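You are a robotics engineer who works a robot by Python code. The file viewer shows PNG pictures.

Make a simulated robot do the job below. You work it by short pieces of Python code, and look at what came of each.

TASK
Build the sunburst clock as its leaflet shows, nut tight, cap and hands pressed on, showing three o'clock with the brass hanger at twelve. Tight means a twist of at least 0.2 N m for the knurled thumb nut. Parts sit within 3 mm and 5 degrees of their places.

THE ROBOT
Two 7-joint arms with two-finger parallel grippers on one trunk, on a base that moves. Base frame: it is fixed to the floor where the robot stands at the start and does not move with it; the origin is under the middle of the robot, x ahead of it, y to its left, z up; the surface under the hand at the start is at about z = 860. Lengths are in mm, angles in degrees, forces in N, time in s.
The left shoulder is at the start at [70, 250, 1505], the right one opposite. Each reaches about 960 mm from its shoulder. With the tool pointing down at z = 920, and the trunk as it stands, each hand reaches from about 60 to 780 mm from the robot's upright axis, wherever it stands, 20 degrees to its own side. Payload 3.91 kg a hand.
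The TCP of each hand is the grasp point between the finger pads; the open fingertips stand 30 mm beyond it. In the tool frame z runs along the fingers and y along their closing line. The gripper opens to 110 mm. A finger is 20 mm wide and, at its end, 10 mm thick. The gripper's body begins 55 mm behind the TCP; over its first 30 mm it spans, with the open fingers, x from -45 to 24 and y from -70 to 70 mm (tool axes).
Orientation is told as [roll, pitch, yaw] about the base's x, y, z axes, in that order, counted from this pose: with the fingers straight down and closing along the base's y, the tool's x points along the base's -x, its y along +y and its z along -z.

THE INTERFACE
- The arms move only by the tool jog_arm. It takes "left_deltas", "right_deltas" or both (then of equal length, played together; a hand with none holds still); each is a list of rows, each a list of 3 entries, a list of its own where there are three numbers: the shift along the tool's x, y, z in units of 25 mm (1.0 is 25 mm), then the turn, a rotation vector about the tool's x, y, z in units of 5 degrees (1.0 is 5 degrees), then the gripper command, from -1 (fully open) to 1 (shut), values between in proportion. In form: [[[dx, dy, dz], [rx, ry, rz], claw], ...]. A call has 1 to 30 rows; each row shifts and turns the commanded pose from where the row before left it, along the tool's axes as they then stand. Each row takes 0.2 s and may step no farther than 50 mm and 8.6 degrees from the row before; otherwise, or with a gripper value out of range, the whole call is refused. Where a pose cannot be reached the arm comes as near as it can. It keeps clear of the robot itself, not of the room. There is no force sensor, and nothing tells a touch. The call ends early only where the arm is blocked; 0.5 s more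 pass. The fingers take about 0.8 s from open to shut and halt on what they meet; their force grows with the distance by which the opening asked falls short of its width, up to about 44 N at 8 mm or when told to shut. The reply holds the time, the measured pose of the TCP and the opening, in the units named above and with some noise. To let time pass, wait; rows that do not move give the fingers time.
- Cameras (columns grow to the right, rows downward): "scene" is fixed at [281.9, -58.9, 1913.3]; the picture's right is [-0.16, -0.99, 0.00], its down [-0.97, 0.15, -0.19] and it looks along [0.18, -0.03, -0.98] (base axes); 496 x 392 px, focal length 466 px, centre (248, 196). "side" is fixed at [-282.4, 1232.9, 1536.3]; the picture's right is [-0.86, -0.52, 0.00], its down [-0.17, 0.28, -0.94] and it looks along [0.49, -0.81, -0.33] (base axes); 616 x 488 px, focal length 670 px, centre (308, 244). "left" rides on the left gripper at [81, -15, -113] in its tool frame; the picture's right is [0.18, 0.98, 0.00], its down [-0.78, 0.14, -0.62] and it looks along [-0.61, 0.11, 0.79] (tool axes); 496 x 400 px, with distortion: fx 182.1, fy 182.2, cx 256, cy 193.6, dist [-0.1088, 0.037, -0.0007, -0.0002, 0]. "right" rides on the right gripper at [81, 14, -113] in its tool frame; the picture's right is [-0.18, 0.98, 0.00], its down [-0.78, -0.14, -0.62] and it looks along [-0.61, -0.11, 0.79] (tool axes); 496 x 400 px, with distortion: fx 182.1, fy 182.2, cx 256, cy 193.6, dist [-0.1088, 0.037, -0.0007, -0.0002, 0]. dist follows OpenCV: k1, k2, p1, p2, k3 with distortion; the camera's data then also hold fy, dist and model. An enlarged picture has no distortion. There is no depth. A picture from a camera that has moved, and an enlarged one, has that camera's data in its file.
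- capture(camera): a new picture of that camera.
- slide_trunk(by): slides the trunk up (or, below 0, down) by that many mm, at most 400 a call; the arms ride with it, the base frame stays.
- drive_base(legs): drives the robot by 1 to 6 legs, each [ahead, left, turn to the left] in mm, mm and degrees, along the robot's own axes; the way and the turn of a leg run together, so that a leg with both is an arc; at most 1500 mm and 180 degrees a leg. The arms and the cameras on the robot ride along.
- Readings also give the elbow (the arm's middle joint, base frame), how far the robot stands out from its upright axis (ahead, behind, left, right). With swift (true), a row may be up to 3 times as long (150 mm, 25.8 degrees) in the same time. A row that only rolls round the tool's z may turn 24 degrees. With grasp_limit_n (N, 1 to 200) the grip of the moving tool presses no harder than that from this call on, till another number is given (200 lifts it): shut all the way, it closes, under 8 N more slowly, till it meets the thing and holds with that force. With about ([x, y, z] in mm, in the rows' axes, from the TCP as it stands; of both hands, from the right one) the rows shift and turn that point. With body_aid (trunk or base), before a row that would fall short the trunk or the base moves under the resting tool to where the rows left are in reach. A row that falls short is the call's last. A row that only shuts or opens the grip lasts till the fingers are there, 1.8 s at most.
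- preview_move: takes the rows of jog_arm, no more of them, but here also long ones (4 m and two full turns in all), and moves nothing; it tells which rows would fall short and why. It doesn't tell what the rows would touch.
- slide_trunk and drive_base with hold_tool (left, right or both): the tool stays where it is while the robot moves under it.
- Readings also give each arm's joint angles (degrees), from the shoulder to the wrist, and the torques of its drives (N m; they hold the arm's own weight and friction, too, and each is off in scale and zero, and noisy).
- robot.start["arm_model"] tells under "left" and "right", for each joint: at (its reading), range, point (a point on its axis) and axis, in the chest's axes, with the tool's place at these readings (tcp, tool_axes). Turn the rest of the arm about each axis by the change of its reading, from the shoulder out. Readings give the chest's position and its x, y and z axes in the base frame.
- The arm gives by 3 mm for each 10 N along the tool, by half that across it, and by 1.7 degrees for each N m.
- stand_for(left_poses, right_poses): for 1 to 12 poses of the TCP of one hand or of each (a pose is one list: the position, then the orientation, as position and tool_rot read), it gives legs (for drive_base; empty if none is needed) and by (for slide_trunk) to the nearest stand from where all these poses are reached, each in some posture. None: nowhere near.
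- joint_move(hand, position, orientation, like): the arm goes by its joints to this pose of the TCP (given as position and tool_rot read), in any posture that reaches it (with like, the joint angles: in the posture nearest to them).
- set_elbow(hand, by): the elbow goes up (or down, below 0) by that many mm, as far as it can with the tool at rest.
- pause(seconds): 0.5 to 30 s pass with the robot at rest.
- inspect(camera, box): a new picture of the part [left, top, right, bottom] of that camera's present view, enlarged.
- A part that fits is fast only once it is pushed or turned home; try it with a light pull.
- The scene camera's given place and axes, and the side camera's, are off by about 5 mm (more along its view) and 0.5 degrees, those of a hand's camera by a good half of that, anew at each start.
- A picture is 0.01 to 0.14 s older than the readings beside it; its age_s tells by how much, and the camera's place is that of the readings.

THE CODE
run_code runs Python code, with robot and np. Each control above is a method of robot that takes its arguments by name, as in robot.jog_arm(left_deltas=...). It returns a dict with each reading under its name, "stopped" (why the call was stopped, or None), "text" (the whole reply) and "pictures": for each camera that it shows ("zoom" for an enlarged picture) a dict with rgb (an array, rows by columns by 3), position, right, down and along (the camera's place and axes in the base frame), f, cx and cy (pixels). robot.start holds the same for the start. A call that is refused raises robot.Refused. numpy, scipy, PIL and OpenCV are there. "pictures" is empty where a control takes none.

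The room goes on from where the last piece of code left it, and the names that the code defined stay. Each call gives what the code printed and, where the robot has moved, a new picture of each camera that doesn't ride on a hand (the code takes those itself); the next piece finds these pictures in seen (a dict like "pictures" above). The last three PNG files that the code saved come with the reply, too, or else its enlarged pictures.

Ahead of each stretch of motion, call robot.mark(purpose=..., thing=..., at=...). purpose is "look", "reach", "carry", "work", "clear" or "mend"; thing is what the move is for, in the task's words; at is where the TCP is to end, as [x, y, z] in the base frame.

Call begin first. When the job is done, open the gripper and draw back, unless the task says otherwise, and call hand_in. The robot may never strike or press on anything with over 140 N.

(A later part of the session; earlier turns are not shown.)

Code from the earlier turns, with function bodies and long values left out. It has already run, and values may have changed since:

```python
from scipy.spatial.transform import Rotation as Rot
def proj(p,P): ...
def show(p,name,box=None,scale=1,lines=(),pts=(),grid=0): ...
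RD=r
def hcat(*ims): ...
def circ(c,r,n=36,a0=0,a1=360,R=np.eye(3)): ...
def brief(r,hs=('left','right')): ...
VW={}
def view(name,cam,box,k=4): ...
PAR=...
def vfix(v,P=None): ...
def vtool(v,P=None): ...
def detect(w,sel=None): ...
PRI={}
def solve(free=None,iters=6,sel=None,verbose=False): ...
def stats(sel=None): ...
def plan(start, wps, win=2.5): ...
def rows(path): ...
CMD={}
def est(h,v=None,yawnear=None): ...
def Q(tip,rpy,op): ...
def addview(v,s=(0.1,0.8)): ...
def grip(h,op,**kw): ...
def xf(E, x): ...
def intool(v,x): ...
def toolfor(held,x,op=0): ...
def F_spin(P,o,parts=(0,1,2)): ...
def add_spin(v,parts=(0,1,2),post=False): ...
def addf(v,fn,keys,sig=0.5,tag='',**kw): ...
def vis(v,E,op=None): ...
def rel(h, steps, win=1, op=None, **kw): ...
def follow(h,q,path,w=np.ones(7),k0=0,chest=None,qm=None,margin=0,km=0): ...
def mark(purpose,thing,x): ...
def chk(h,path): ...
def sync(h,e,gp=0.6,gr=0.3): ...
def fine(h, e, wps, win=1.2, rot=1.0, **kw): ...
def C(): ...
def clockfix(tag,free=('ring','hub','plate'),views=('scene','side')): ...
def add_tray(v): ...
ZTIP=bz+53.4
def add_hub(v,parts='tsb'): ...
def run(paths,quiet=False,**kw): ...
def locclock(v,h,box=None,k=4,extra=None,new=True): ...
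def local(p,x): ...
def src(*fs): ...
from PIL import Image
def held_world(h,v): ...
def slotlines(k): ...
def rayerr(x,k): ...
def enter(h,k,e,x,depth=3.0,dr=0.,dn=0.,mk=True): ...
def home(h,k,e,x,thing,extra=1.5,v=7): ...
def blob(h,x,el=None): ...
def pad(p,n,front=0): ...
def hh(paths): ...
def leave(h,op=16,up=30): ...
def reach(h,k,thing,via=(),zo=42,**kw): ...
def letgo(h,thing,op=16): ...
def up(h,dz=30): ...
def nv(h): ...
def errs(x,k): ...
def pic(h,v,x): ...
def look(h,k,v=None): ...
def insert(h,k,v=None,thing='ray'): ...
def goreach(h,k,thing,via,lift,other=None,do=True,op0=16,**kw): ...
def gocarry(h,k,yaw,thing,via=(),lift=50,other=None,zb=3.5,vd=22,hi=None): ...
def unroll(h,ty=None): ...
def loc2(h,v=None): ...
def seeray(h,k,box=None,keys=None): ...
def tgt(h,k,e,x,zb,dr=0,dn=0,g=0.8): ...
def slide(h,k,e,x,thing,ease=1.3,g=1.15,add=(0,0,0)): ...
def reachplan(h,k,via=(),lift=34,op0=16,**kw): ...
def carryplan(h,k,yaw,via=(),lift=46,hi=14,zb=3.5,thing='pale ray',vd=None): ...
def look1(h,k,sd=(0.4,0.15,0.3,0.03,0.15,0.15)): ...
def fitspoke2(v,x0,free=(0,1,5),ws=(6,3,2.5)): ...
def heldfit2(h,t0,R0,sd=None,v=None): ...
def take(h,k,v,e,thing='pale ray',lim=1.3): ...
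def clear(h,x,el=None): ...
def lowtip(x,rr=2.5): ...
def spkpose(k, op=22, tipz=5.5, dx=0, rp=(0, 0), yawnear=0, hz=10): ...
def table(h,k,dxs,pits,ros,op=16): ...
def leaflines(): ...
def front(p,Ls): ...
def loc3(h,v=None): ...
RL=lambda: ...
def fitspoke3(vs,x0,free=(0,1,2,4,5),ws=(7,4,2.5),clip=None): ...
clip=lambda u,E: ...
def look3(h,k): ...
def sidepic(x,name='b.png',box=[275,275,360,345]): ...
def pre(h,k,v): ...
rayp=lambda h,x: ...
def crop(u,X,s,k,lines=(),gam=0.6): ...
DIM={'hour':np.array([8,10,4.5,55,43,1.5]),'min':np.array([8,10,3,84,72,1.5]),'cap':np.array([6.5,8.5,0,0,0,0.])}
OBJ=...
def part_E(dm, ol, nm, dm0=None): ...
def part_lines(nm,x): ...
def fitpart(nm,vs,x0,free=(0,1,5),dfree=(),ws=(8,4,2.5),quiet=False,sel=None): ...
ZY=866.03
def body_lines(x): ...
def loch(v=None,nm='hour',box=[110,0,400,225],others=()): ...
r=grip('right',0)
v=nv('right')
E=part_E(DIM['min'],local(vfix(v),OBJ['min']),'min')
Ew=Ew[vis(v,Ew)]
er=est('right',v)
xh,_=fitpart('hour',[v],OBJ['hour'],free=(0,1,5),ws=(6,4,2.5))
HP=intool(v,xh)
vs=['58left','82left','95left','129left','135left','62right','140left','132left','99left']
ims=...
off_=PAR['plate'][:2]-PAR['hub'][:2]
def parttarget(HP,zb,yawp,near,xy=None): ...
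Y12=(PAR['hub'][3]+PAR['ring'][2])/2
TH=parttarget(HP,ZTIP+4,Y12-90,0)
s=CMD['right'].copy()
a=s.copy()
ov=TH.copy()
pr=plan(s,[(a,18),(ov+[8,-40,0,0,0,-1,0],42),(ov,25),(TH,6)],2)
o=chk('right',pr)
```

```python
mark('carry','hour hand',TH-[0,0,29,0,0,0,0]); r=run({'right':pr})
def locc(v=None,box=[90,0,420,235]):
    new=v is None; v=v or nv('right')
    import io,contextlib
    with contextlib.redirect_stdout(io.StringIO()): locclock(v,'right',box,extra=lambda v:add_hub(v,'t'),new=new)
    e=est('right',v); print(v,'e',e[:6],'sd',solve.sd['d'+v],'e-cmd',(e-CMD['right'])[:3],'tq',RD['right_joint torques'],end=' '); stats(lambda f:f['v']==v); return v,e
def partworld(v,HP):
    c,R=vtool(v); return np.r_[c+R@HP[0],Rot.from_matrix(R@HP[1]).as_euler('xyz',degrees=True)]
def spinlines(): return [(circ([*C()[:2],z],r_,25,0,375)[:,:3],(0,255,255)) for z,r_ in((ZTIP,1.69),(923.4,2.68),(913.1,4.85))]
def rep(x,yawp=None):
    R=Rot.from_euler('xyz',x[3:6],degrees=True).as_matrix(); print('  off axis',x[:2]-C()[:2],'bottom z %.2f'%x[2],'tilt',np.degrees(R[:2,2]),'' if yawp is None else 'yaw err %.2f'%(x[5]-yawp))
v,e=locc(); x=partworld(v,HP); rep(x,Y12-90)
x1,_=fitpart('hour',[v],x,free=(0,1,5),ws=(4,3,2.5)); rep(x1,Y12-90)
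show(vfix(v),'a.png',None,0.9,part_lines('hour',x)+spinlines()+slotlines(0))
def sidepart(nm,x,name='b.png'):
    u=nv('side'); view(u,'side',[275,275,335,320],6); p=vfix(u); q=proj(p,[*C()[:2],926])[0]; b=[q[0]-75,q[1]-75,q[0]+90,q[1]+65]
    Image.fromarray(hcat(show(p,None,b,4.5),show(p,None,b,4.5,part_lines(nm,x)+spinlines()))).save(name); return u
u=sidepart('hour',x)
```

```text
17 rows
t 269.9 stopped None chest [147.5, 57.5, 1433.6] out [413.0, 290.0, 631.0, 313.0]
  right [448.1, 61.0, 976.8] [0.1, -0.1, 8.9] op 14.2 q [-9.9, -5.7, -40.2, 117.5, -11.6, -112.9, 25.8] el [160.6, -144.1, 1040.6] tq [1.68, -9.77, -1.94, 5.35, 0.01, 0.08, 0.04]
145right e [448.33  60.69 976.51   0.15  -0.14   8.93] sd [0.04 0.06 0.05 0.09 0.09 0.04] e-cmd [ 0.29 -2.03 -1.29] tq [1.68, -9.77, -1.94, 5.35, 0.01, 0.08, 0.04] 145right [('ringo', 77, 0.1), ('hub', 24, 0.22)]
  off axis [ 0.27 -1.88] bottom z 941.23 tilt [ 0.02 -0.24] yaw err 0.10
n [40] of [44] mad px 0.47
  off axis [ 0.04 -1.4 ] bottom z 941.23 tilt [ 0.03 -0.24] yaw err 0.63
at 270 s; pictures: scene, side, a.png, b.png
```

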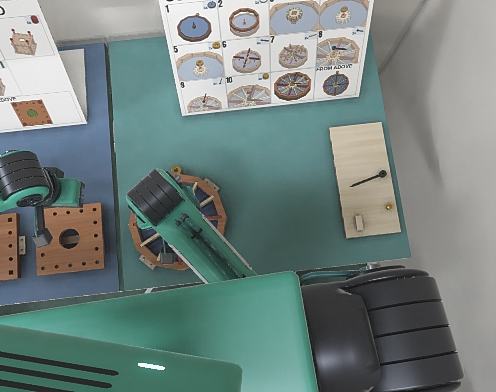

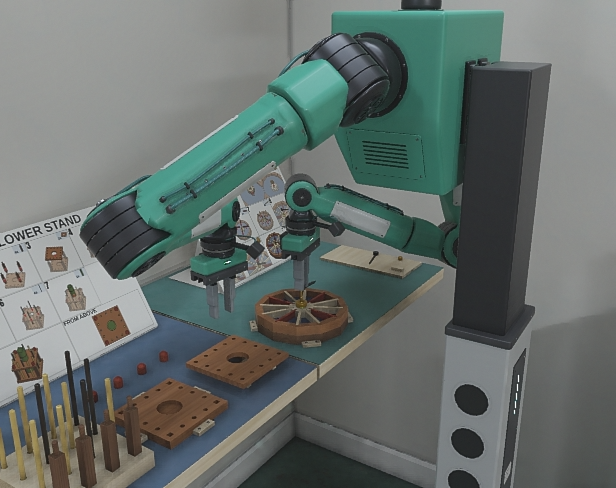

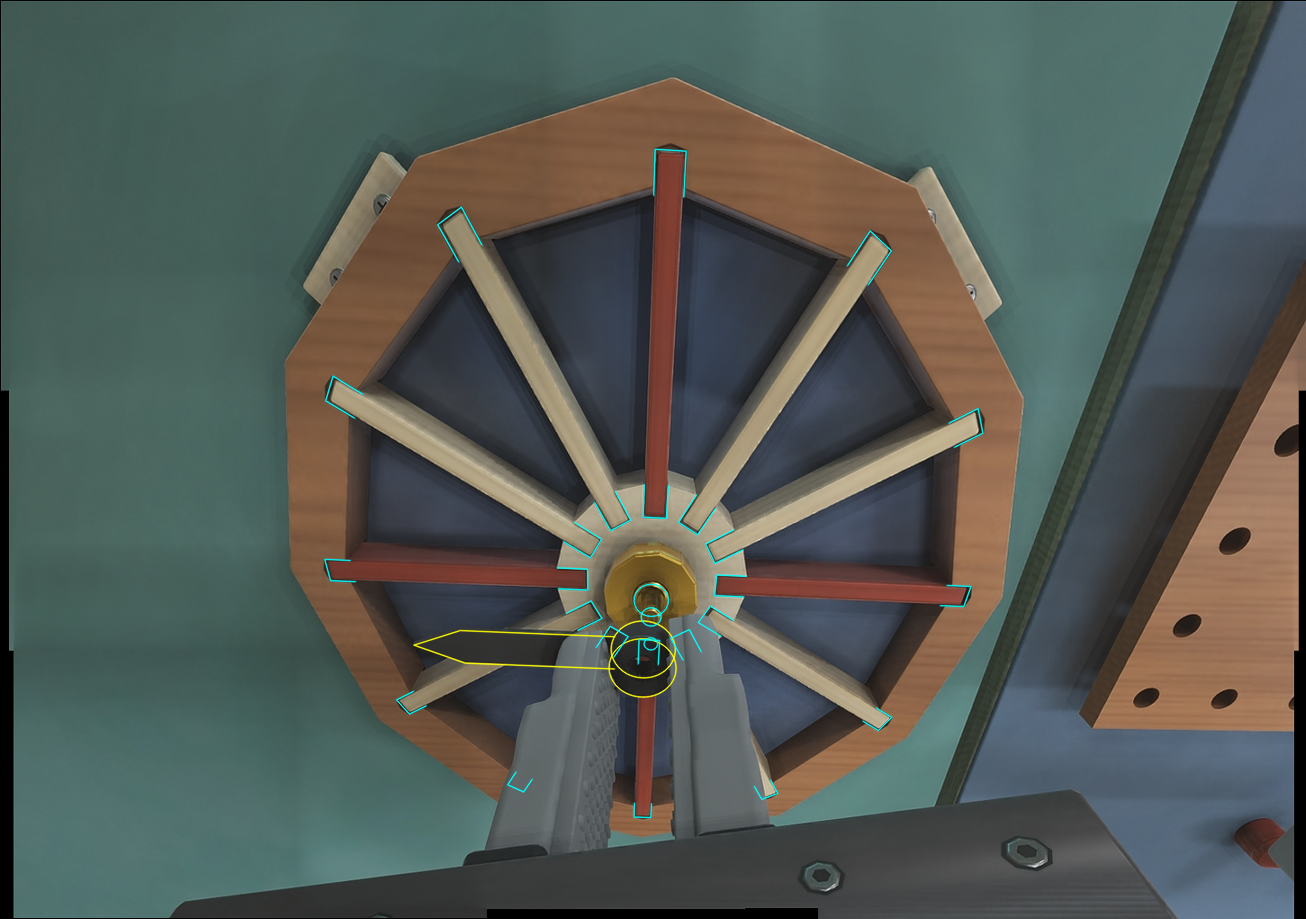

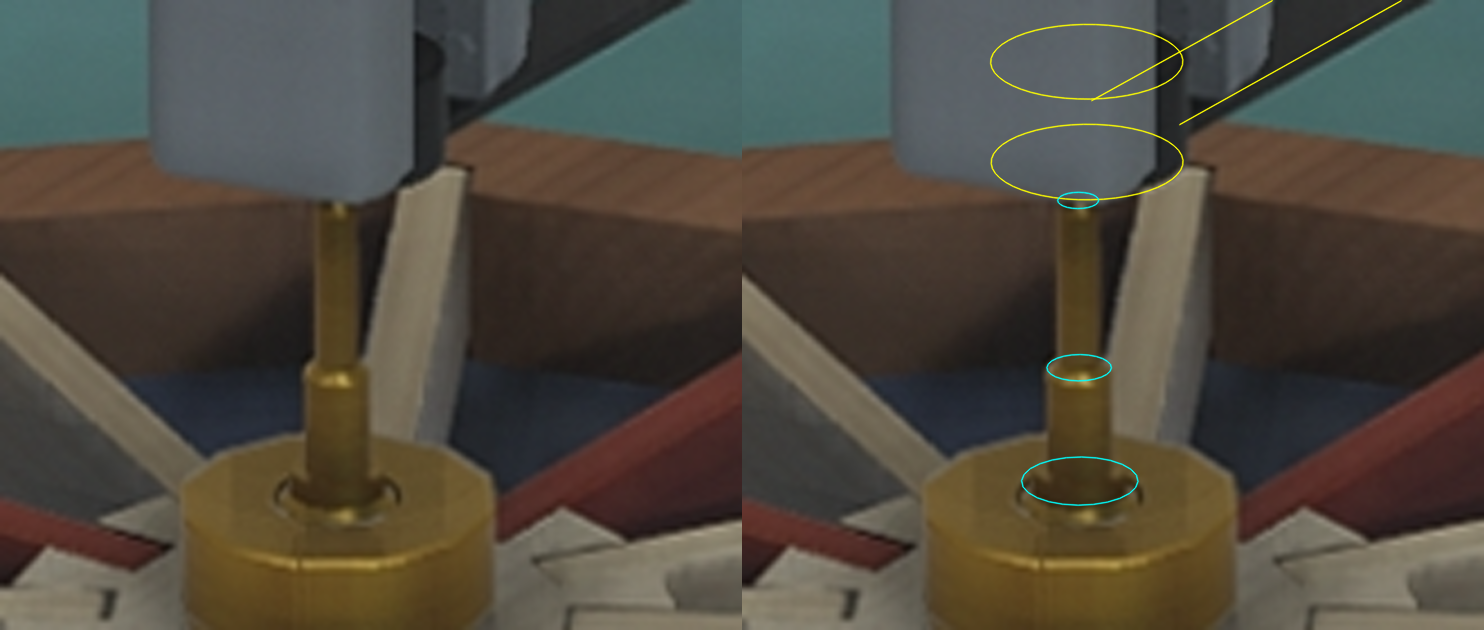

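```python
def closeup(nm,HP,v,name='right.png'):
    # enlarged picture that shares the pose found for v
    u=nv('right'); view(u,'right',[205,125,290,200],6); pv=vfix(v); VW[u]['rd']=VW[v]['rd']
    for kx in('position','right','down','along'): VW[u][kx]=VW[v][kx].copy()
    PAR['d'+u]=PAR['d'+v].copy(); x=partworld(u,HP); L=part_lines(nm,x)+spinlines()
    Image.fromarray(hcat(crop(u,x[:3],150,2.5),crop(u,x[:3],150,2.5,L))).save(name); return u
def ptgt(HP,e,zb,yawp,g=0.85,d=(0,0)):
    t=parttarget(HP,zb,yawp,e[5],C()[:2]+d); z=t[2]; t[:6]=e[:6]+g*(t[:6]-e[:6]); t[2]=z; return t
u0=closeup('hour',HP,v,'a.png')
HP=(np.array([-0.6,0.0,35.28]),HP[1])
fine('right',e,[(ptgt(HP,e,ZTIP+1.5,Y12-90),2,None,1),(ptgt(HP,e,926,Y12-90),5)],win=0.6,quiet=True)
v,e=locc(); x=partworld(v,HP); rep(x,Y12-90); u1=closeup('hour',HP,v); u=sidepart('hour',x)
```

```text
148right e [448.63  62.91 962.81   0.12  -0.14   8.94] sd [0.04 0.05 0.05 0.08 0.07 0.03] e-cmd [ 0.73 -1.58  0.24] tq [1.76, -9.95, -1.39, 5.41, 0.1, 0.14, 0.0] 148right [('ringo', 73, 0.13), ('hub', 24, 0.28)]
  off axis [0.46 0.28] bottom z 927.53 tilt [ 0.02 -0.21] yaw err 0.11
at 271 s; pictures: scene, side, a.png, right.png, b.png
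```

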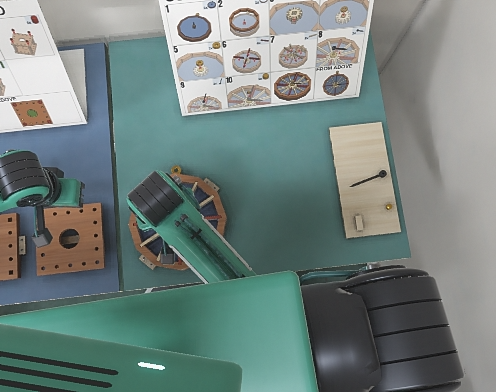

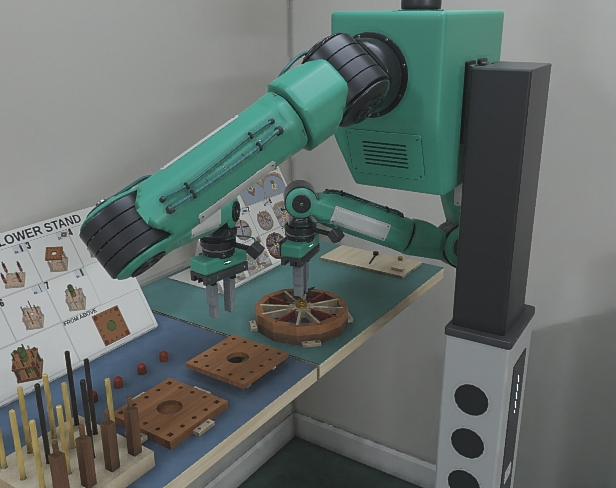

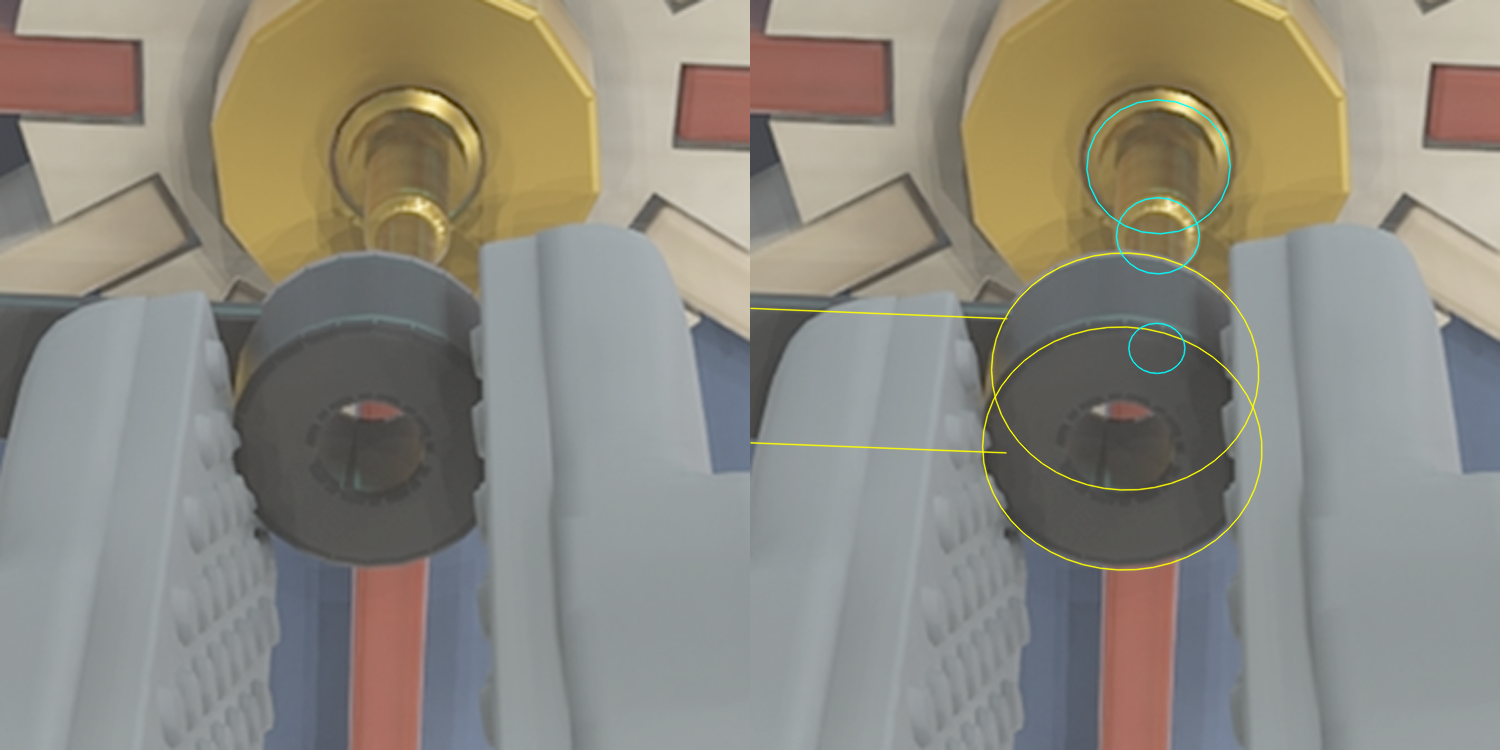

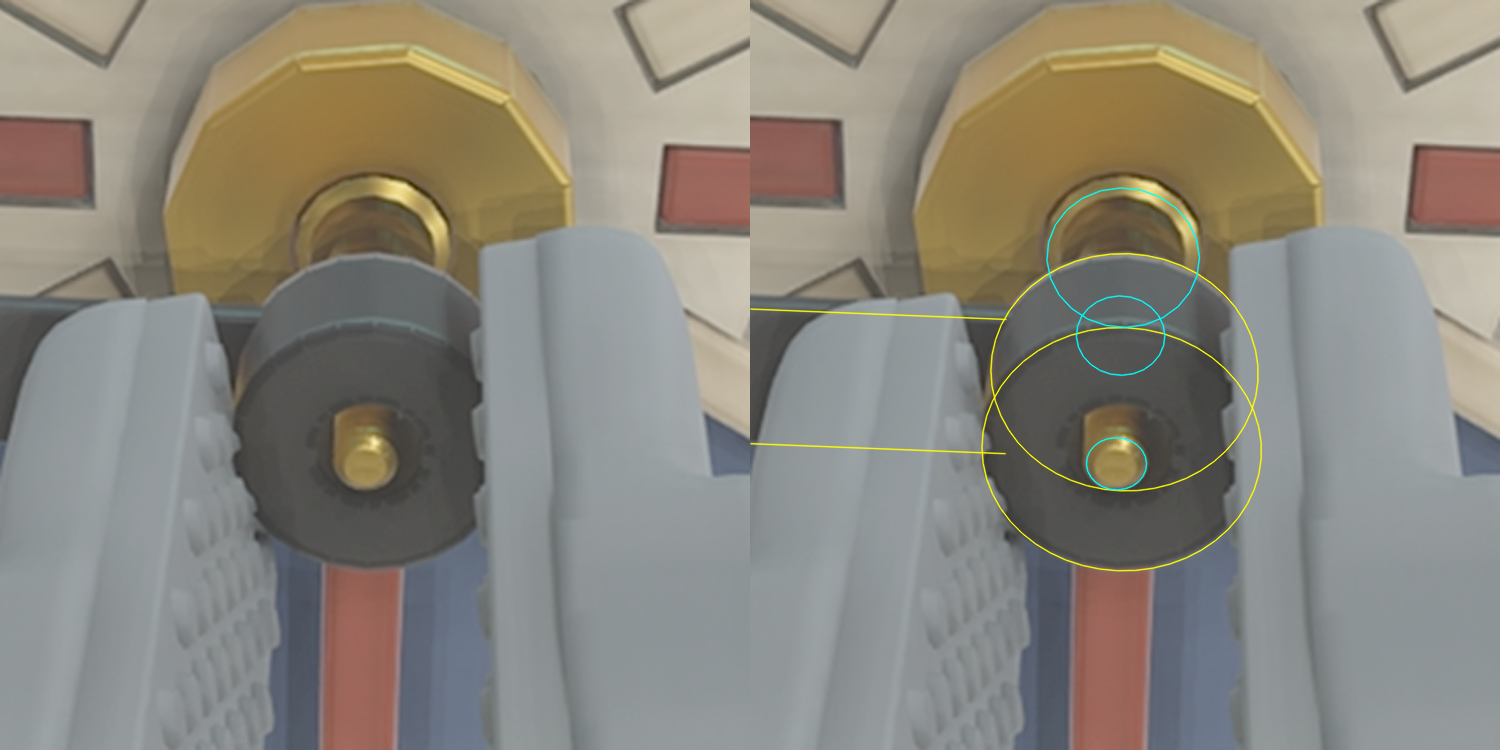

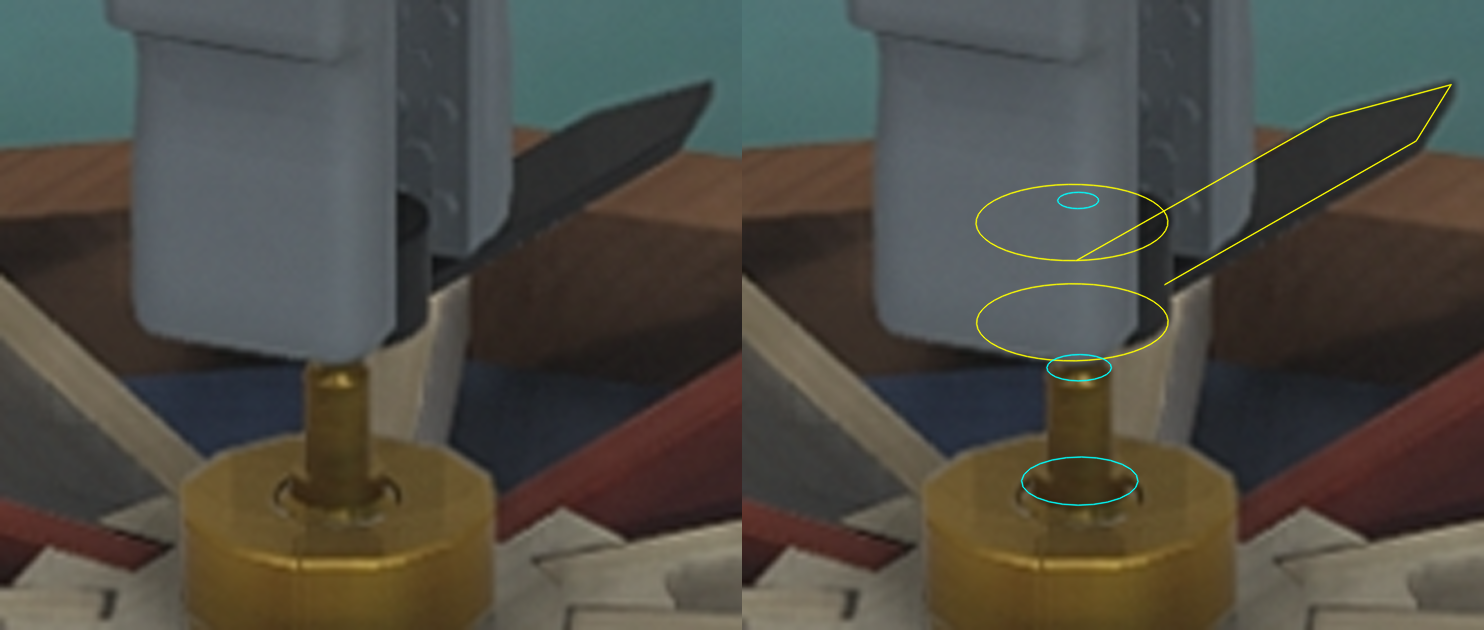

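```python
fine('right',e,[(ptgt(HP,e,924.5,Y12-90,0.7),3),(ptgt(HP,e,920.5,Y12-90,0.7),3)],win=0.5,quiet=True)
v,e=locc(); x=partworld(v,HP); rep(x,Y12-90); u1=closeup('hour',HP,v); u=sidepart('hour',x)
```

```text
151right e [448.44  63.27 956.06  -0.3   -0.19   8.68] sd [0.04 0.05 0.04 0.07 0.07 0.03] e-cmd [ 0.88 -1.12  0.52] tq [1.03, -9.61, -1.92, 5.48, 0.02, 0.12, 0.09] 151right [('ringo', 71, 0.14), ('hub', 25, 0.3)]
  off axis [0.34 0.38] bottom z 920.78 tilt [-0.09  0.2 ] yaw err -0.16
at 272 s; pictures: scene, side, right.png, b.png
```

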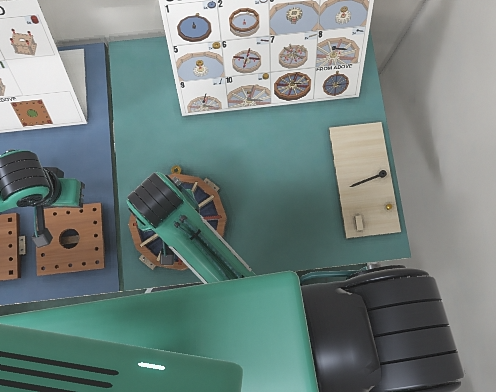

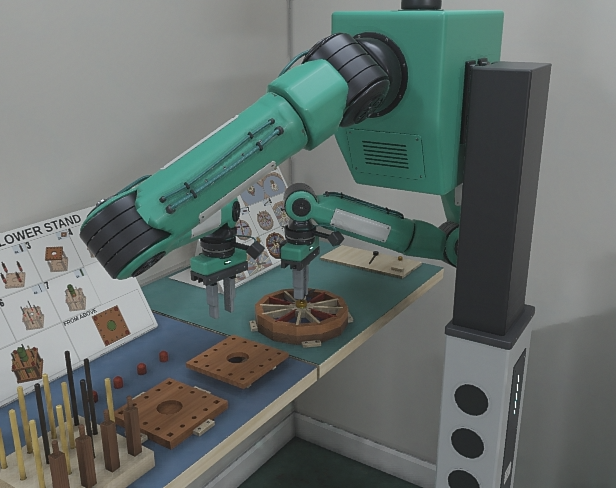

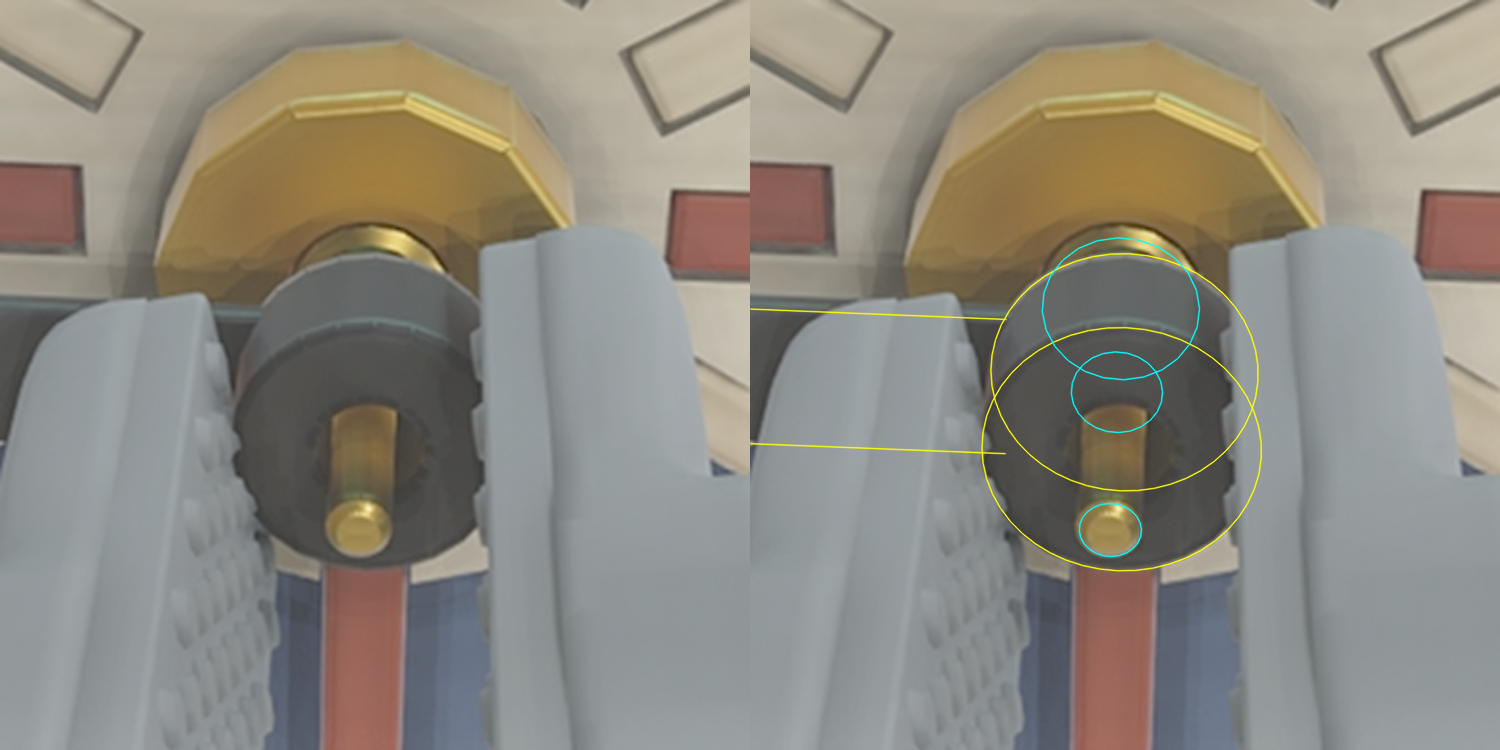

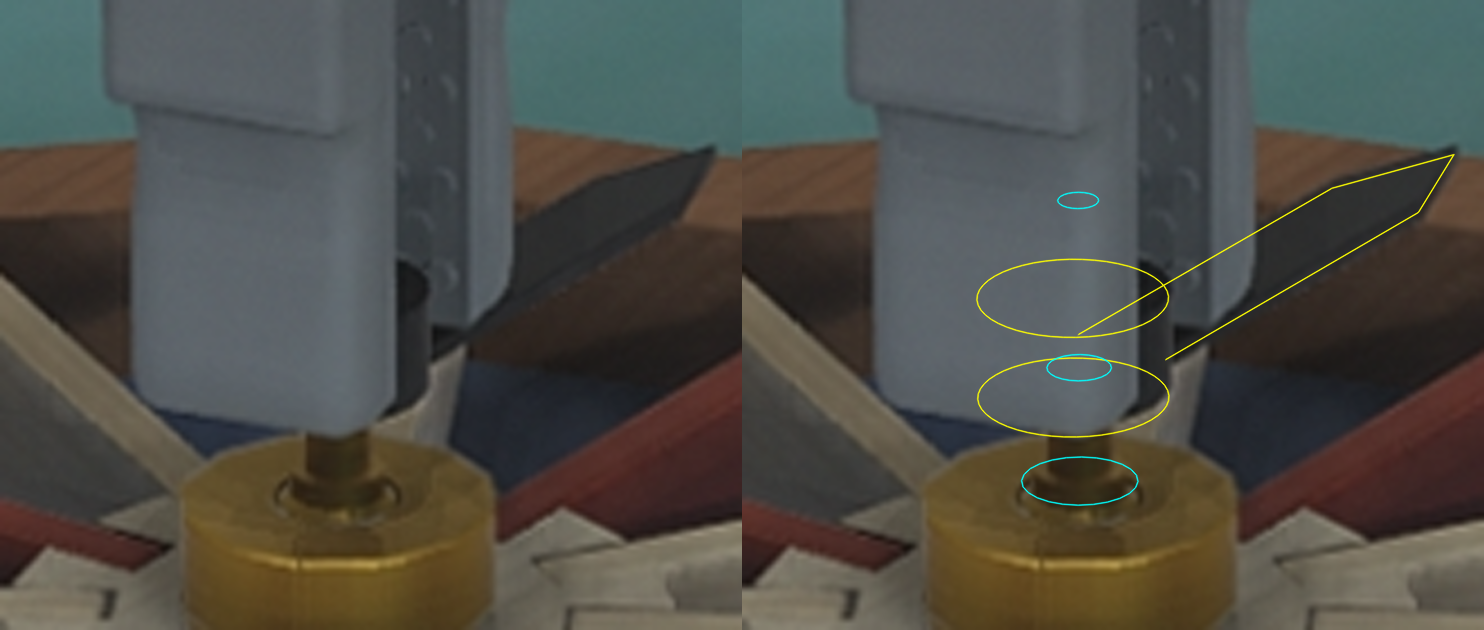

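```python
mark('work','hour hand',CMD['right'][:3]-[0,0,9]); Z0=(e-CMD['right'])[2]
def press(nm,HP,dz,yawp,dxy=(0,0),v_=3,pics=True):
    r=rel('right',[([*dxy,dz],v_)],win=0.6,quiet=True); v,e=locc(); x=partworld(v,HP); rep(x,yawp)
    print('  op',r['right_opening'],'stopped',r['stopped'],'push N about %.1f'%(((e-CMD['right'])[2]-Z0)*3.3))
    if pics: closeup(nm,HP,v); sidepart(nm,x)
    return v,e,x
v,e,x=press('hour',HP,-9,Y12-90,(-0.2,-0.3))
```

```text
154right e [448.45  62.83 949.2   -0.16  -0.26   8.65] sd [0.04 0.05 0.04 0.06 0.06 0.03] e-cmd [ 1.09 -1.25  2.67] tq [-0.07, -8.7, -2.04, 2.97, 0.15, -0.02, 0.08] 154right [('ringo', 70, 0.15), ('hub', 19, 0.34)]
  off axis [0.38 0.03] bottom z 913.93 tilt [-0.14  0.05] yaw err -0.18
  op 14.2 stopped None push N about 7.1
at 273 s; pictures: scene, side, right.png, b.png
```

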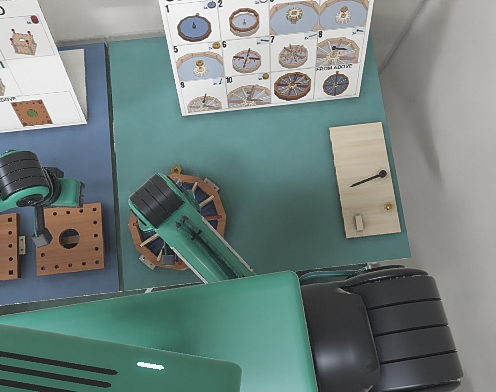

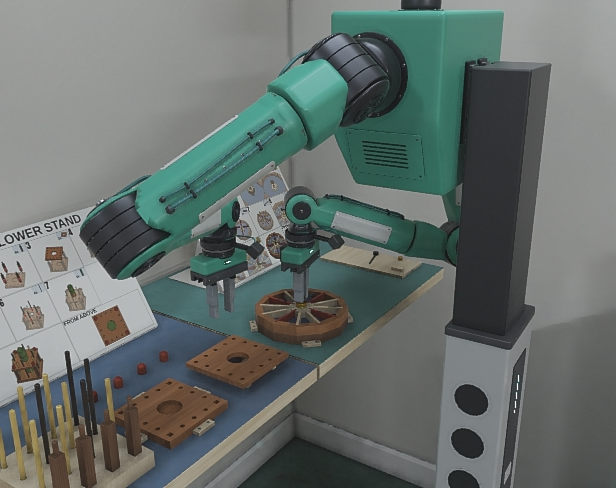

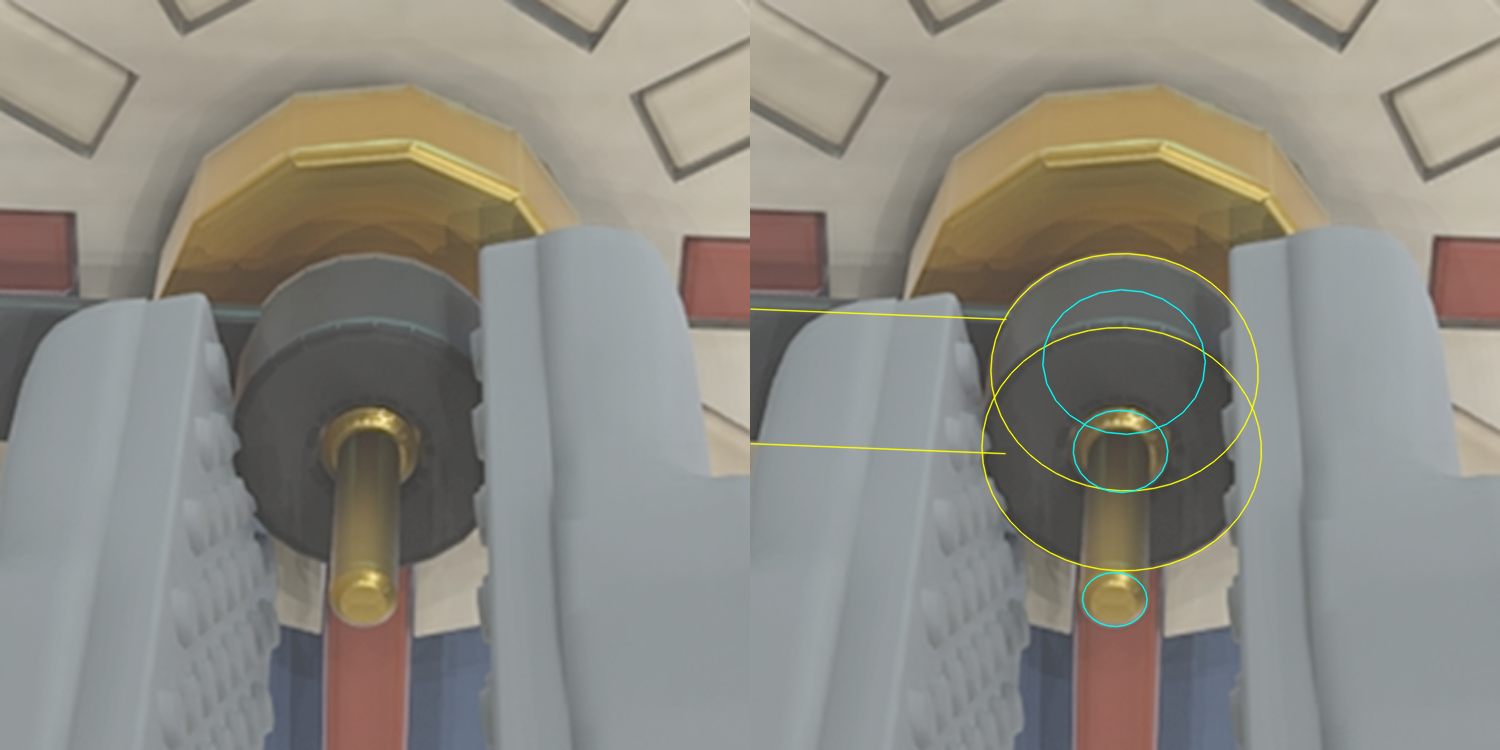

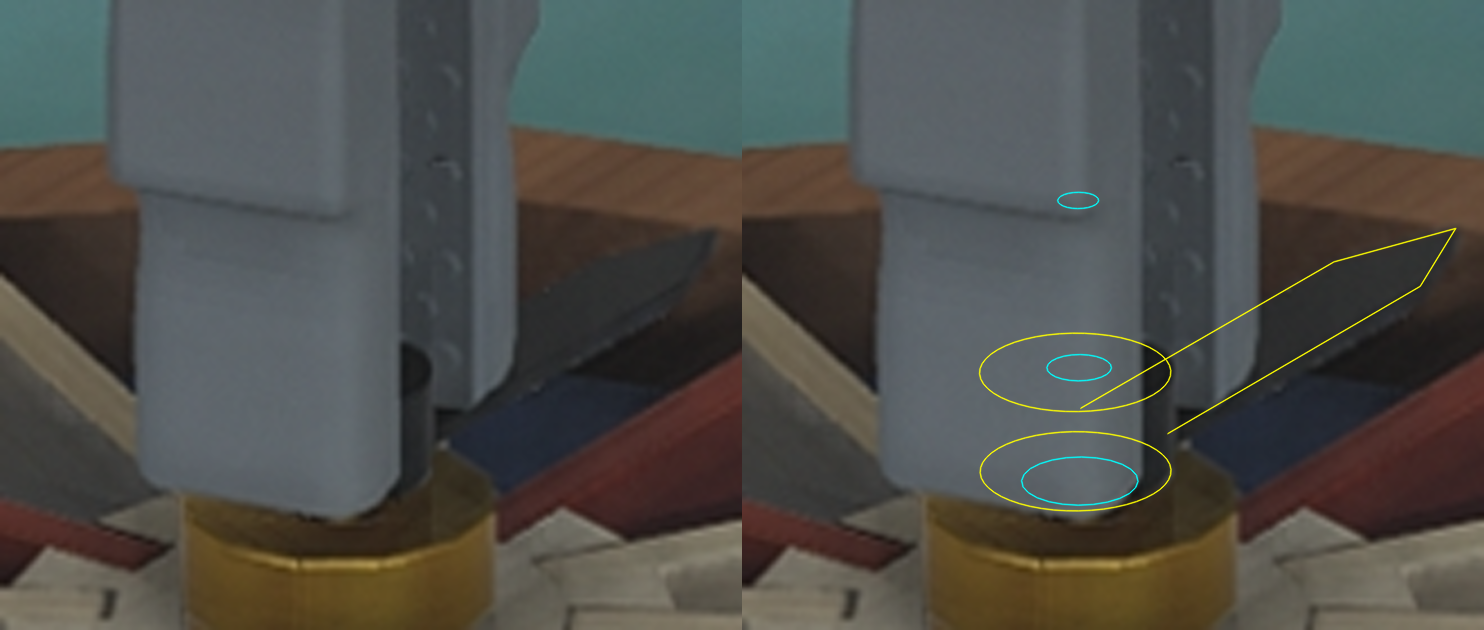

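```python
v,e,x=press('hour',HP,-5,Y12-90)
```

```text
157right e [448.38  62.79 949.21  -0.11  -0.38   8.66] sd [0.04 0.05 0.04 0.06 0.06 0.03] e-cmd [ 1.02 -1.29  7.68] tq [-2.06, -5.16, -0.32, -1.26, 0.09, 0.24, 0.05] 157right [('ringo', 71, 0.15), ('hub', 19, 0.29)]
  off axis [0.38 0.03] bottom z 913.94 tilt [-0.25 -0.02] yaw err -0.17
  op 14.2 stopped None push N about 23.6
at 274 s; pictures: scene, side, right.png, b.png
```

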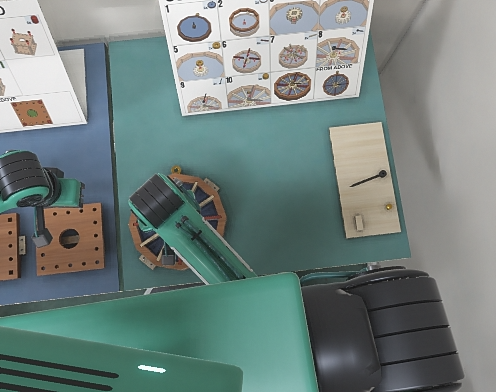

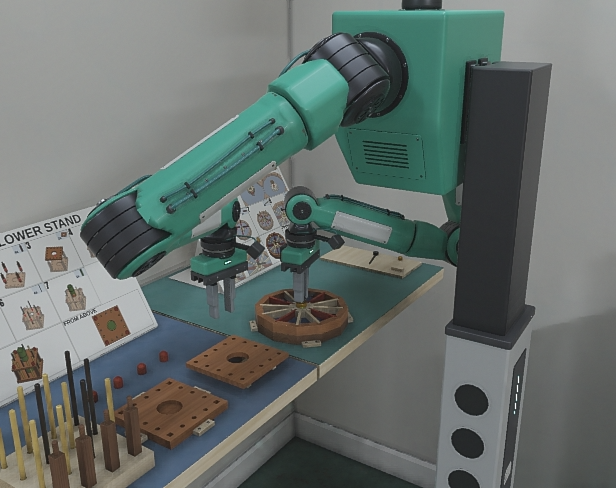

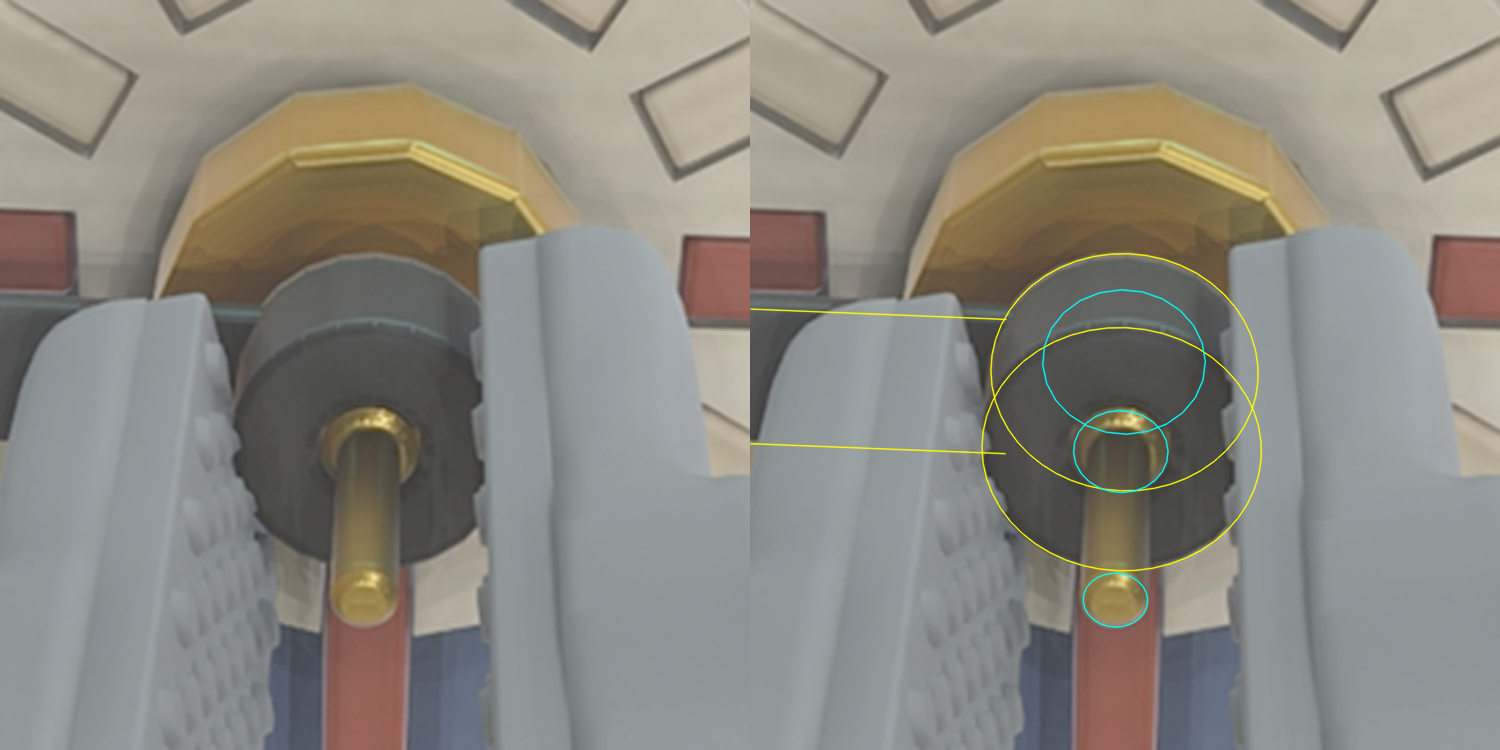

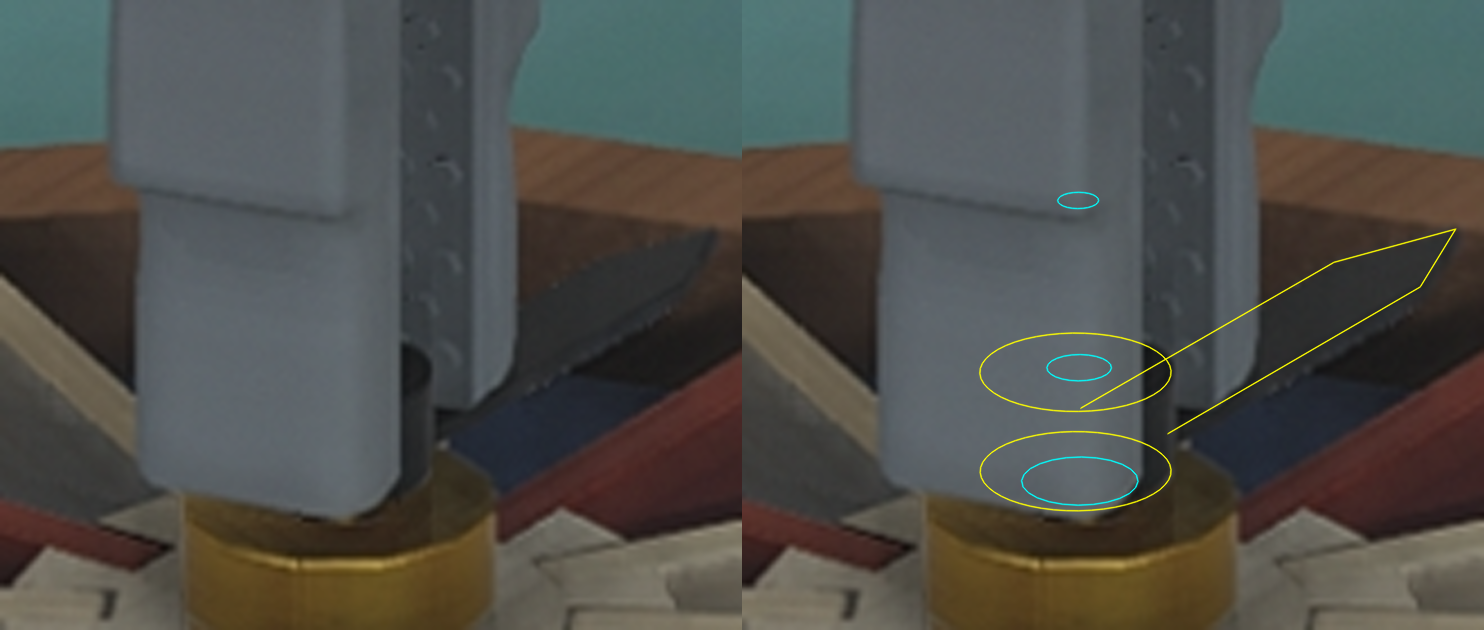

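```python
v,e,x=press('hour',HP,+8.5,Y12-90,v_=4)
```

```text
160right e [448.45  62.78 949.24  -0.11  -0.29   8.69] sd [0.04 0.05 0.04 0.06 0.06 0.03] e-cmd [ 1.09 -1.3  -0.79] tq [0.96, -9.65, -1.55, 6.89, -0.21, -0.65, 0.05] 160right [('ringo', 70, 0.17), ('hub', 20, 0.37)]
  off axis [0.4  0.02] bottom z 913.96 tilt [-0.16 -0.01] yaw err -0.14
  op 14.2 stopped None push N about -4.3
at 275 s; pictures: scene, side, right.png, b.png
```

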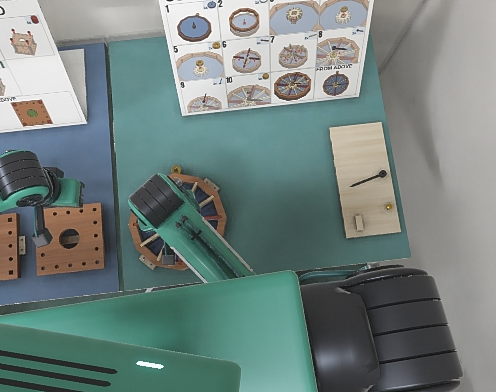

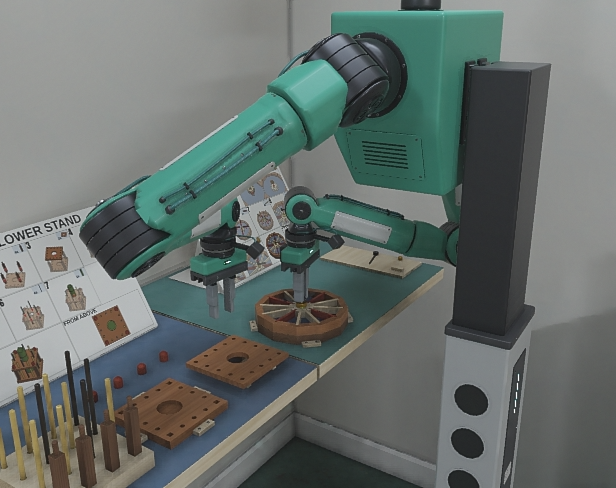

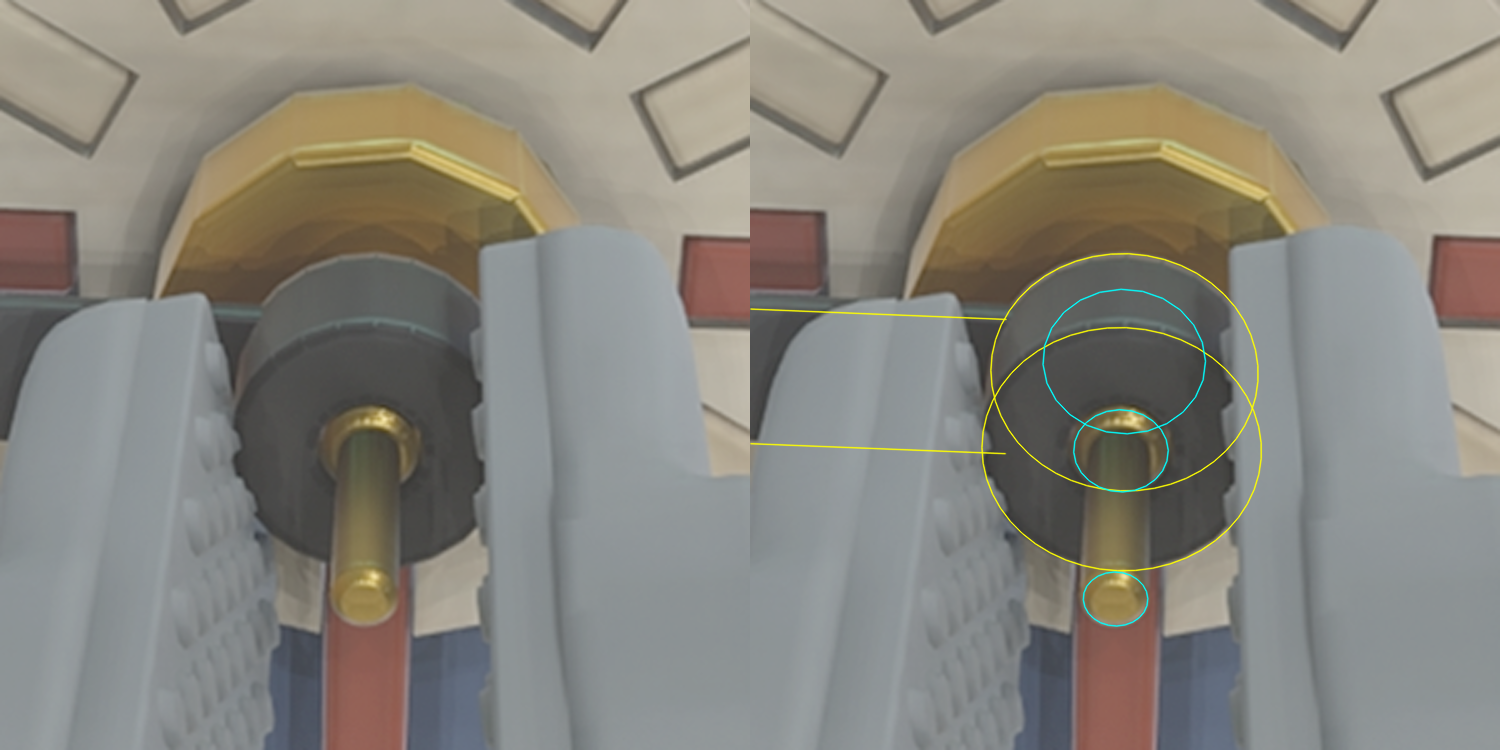

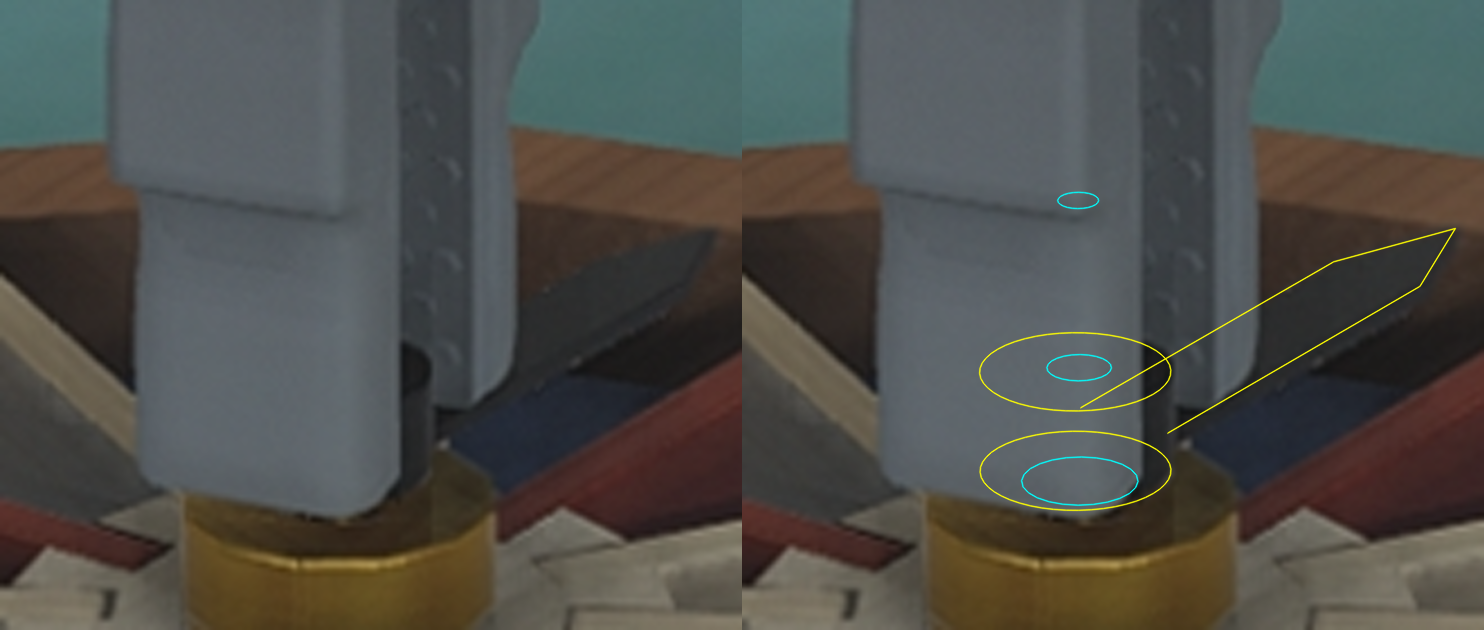

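```python
sync('right',e,0.6,0.3); XH=x.copy()
s=CMD['right'].copy(); s[6]=24; b=s.copy(); b[2]+=32
for y2 in(10,20,30,40):
    G2=Q([*OBJ['min'][:2],ZY+6],[0,0,y2],32); u2=G2.copy(); u2[2]+=42; m2=G2.copy(); m2[2]+=14
    p3=plan(s,[(b,16),(u2,42),(m2,18),(G2,9)],2); o3=follow('right',RD['right_joint angles'],p3,margin=19,km=0.1)
    T2=Q([*C()[:2],946],[0,0,y2-106.2],0); p4=plan(G2,[(u2,18),(T2+[0,0,7,0,0,0,0],42),(T2,7)],2); o4=follow('right',o3[-1,:7],p4,margin=19,km=0.1)
    print(y2,'min y',min(o3[:,8].min(),o4[:,8].min()).round(0),'tray',o3[-1,:11].round(0),'clock',o4[-1,:11].round(0),len(p3),len(p4))
    comb=np.vstack([p3[::2],p3[-1:],p4[2::2],p4[-1:]]); print('   ',robot.preview_move(right_deltas=rows(comb))['text'][:600])
Image.fromarray(np.zeros((8,8,3),np.uint8)).save('n.png')
```

```text
tracking error [ 1.09 -1.3  -0.79  0.34 -0.19  0.01]
10 min y -396.0 tray [ -20.   29.   12.  108.   31.  -92.  -11.  116. -390. 1100.  -46.] clock [ -19.  -19.  -31.  117.  -27. -108.  114.  108.  -55. 1073.   32.] 20 21
    every row is in reach
20 min y -414.0 tray [ -20.   32.   10.  108.   33.  -90.  -18.  116. -408. 1111.  -50.] clock [ -19.  -18.  -32.  117.  -26. -108.  105.  110.  -58. 1071.   32.] 20 21
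    every row is in reach
30 min y -431.0 tray [ -21.   35.    7.  108.   36.  -88.  -25.  117. -425. 1123.  -54.] clock [ -18.  -18.  -32.  117.  -25. -109.   95.  112.  -62. 1069.   31.] 20 21
    every row is in reach
40 min y -449.0 tray [ -21.   38.    5.  108.   38.  -86.  -33.  119. -442. 1136.  -58.] clock [ -18.  -17.  -33.  117.  -25. -109.   86.  115.  -67. 1067.   30.] 20 21
    every row is in reach
at 275 s; pictures: scene, side, n.png
```

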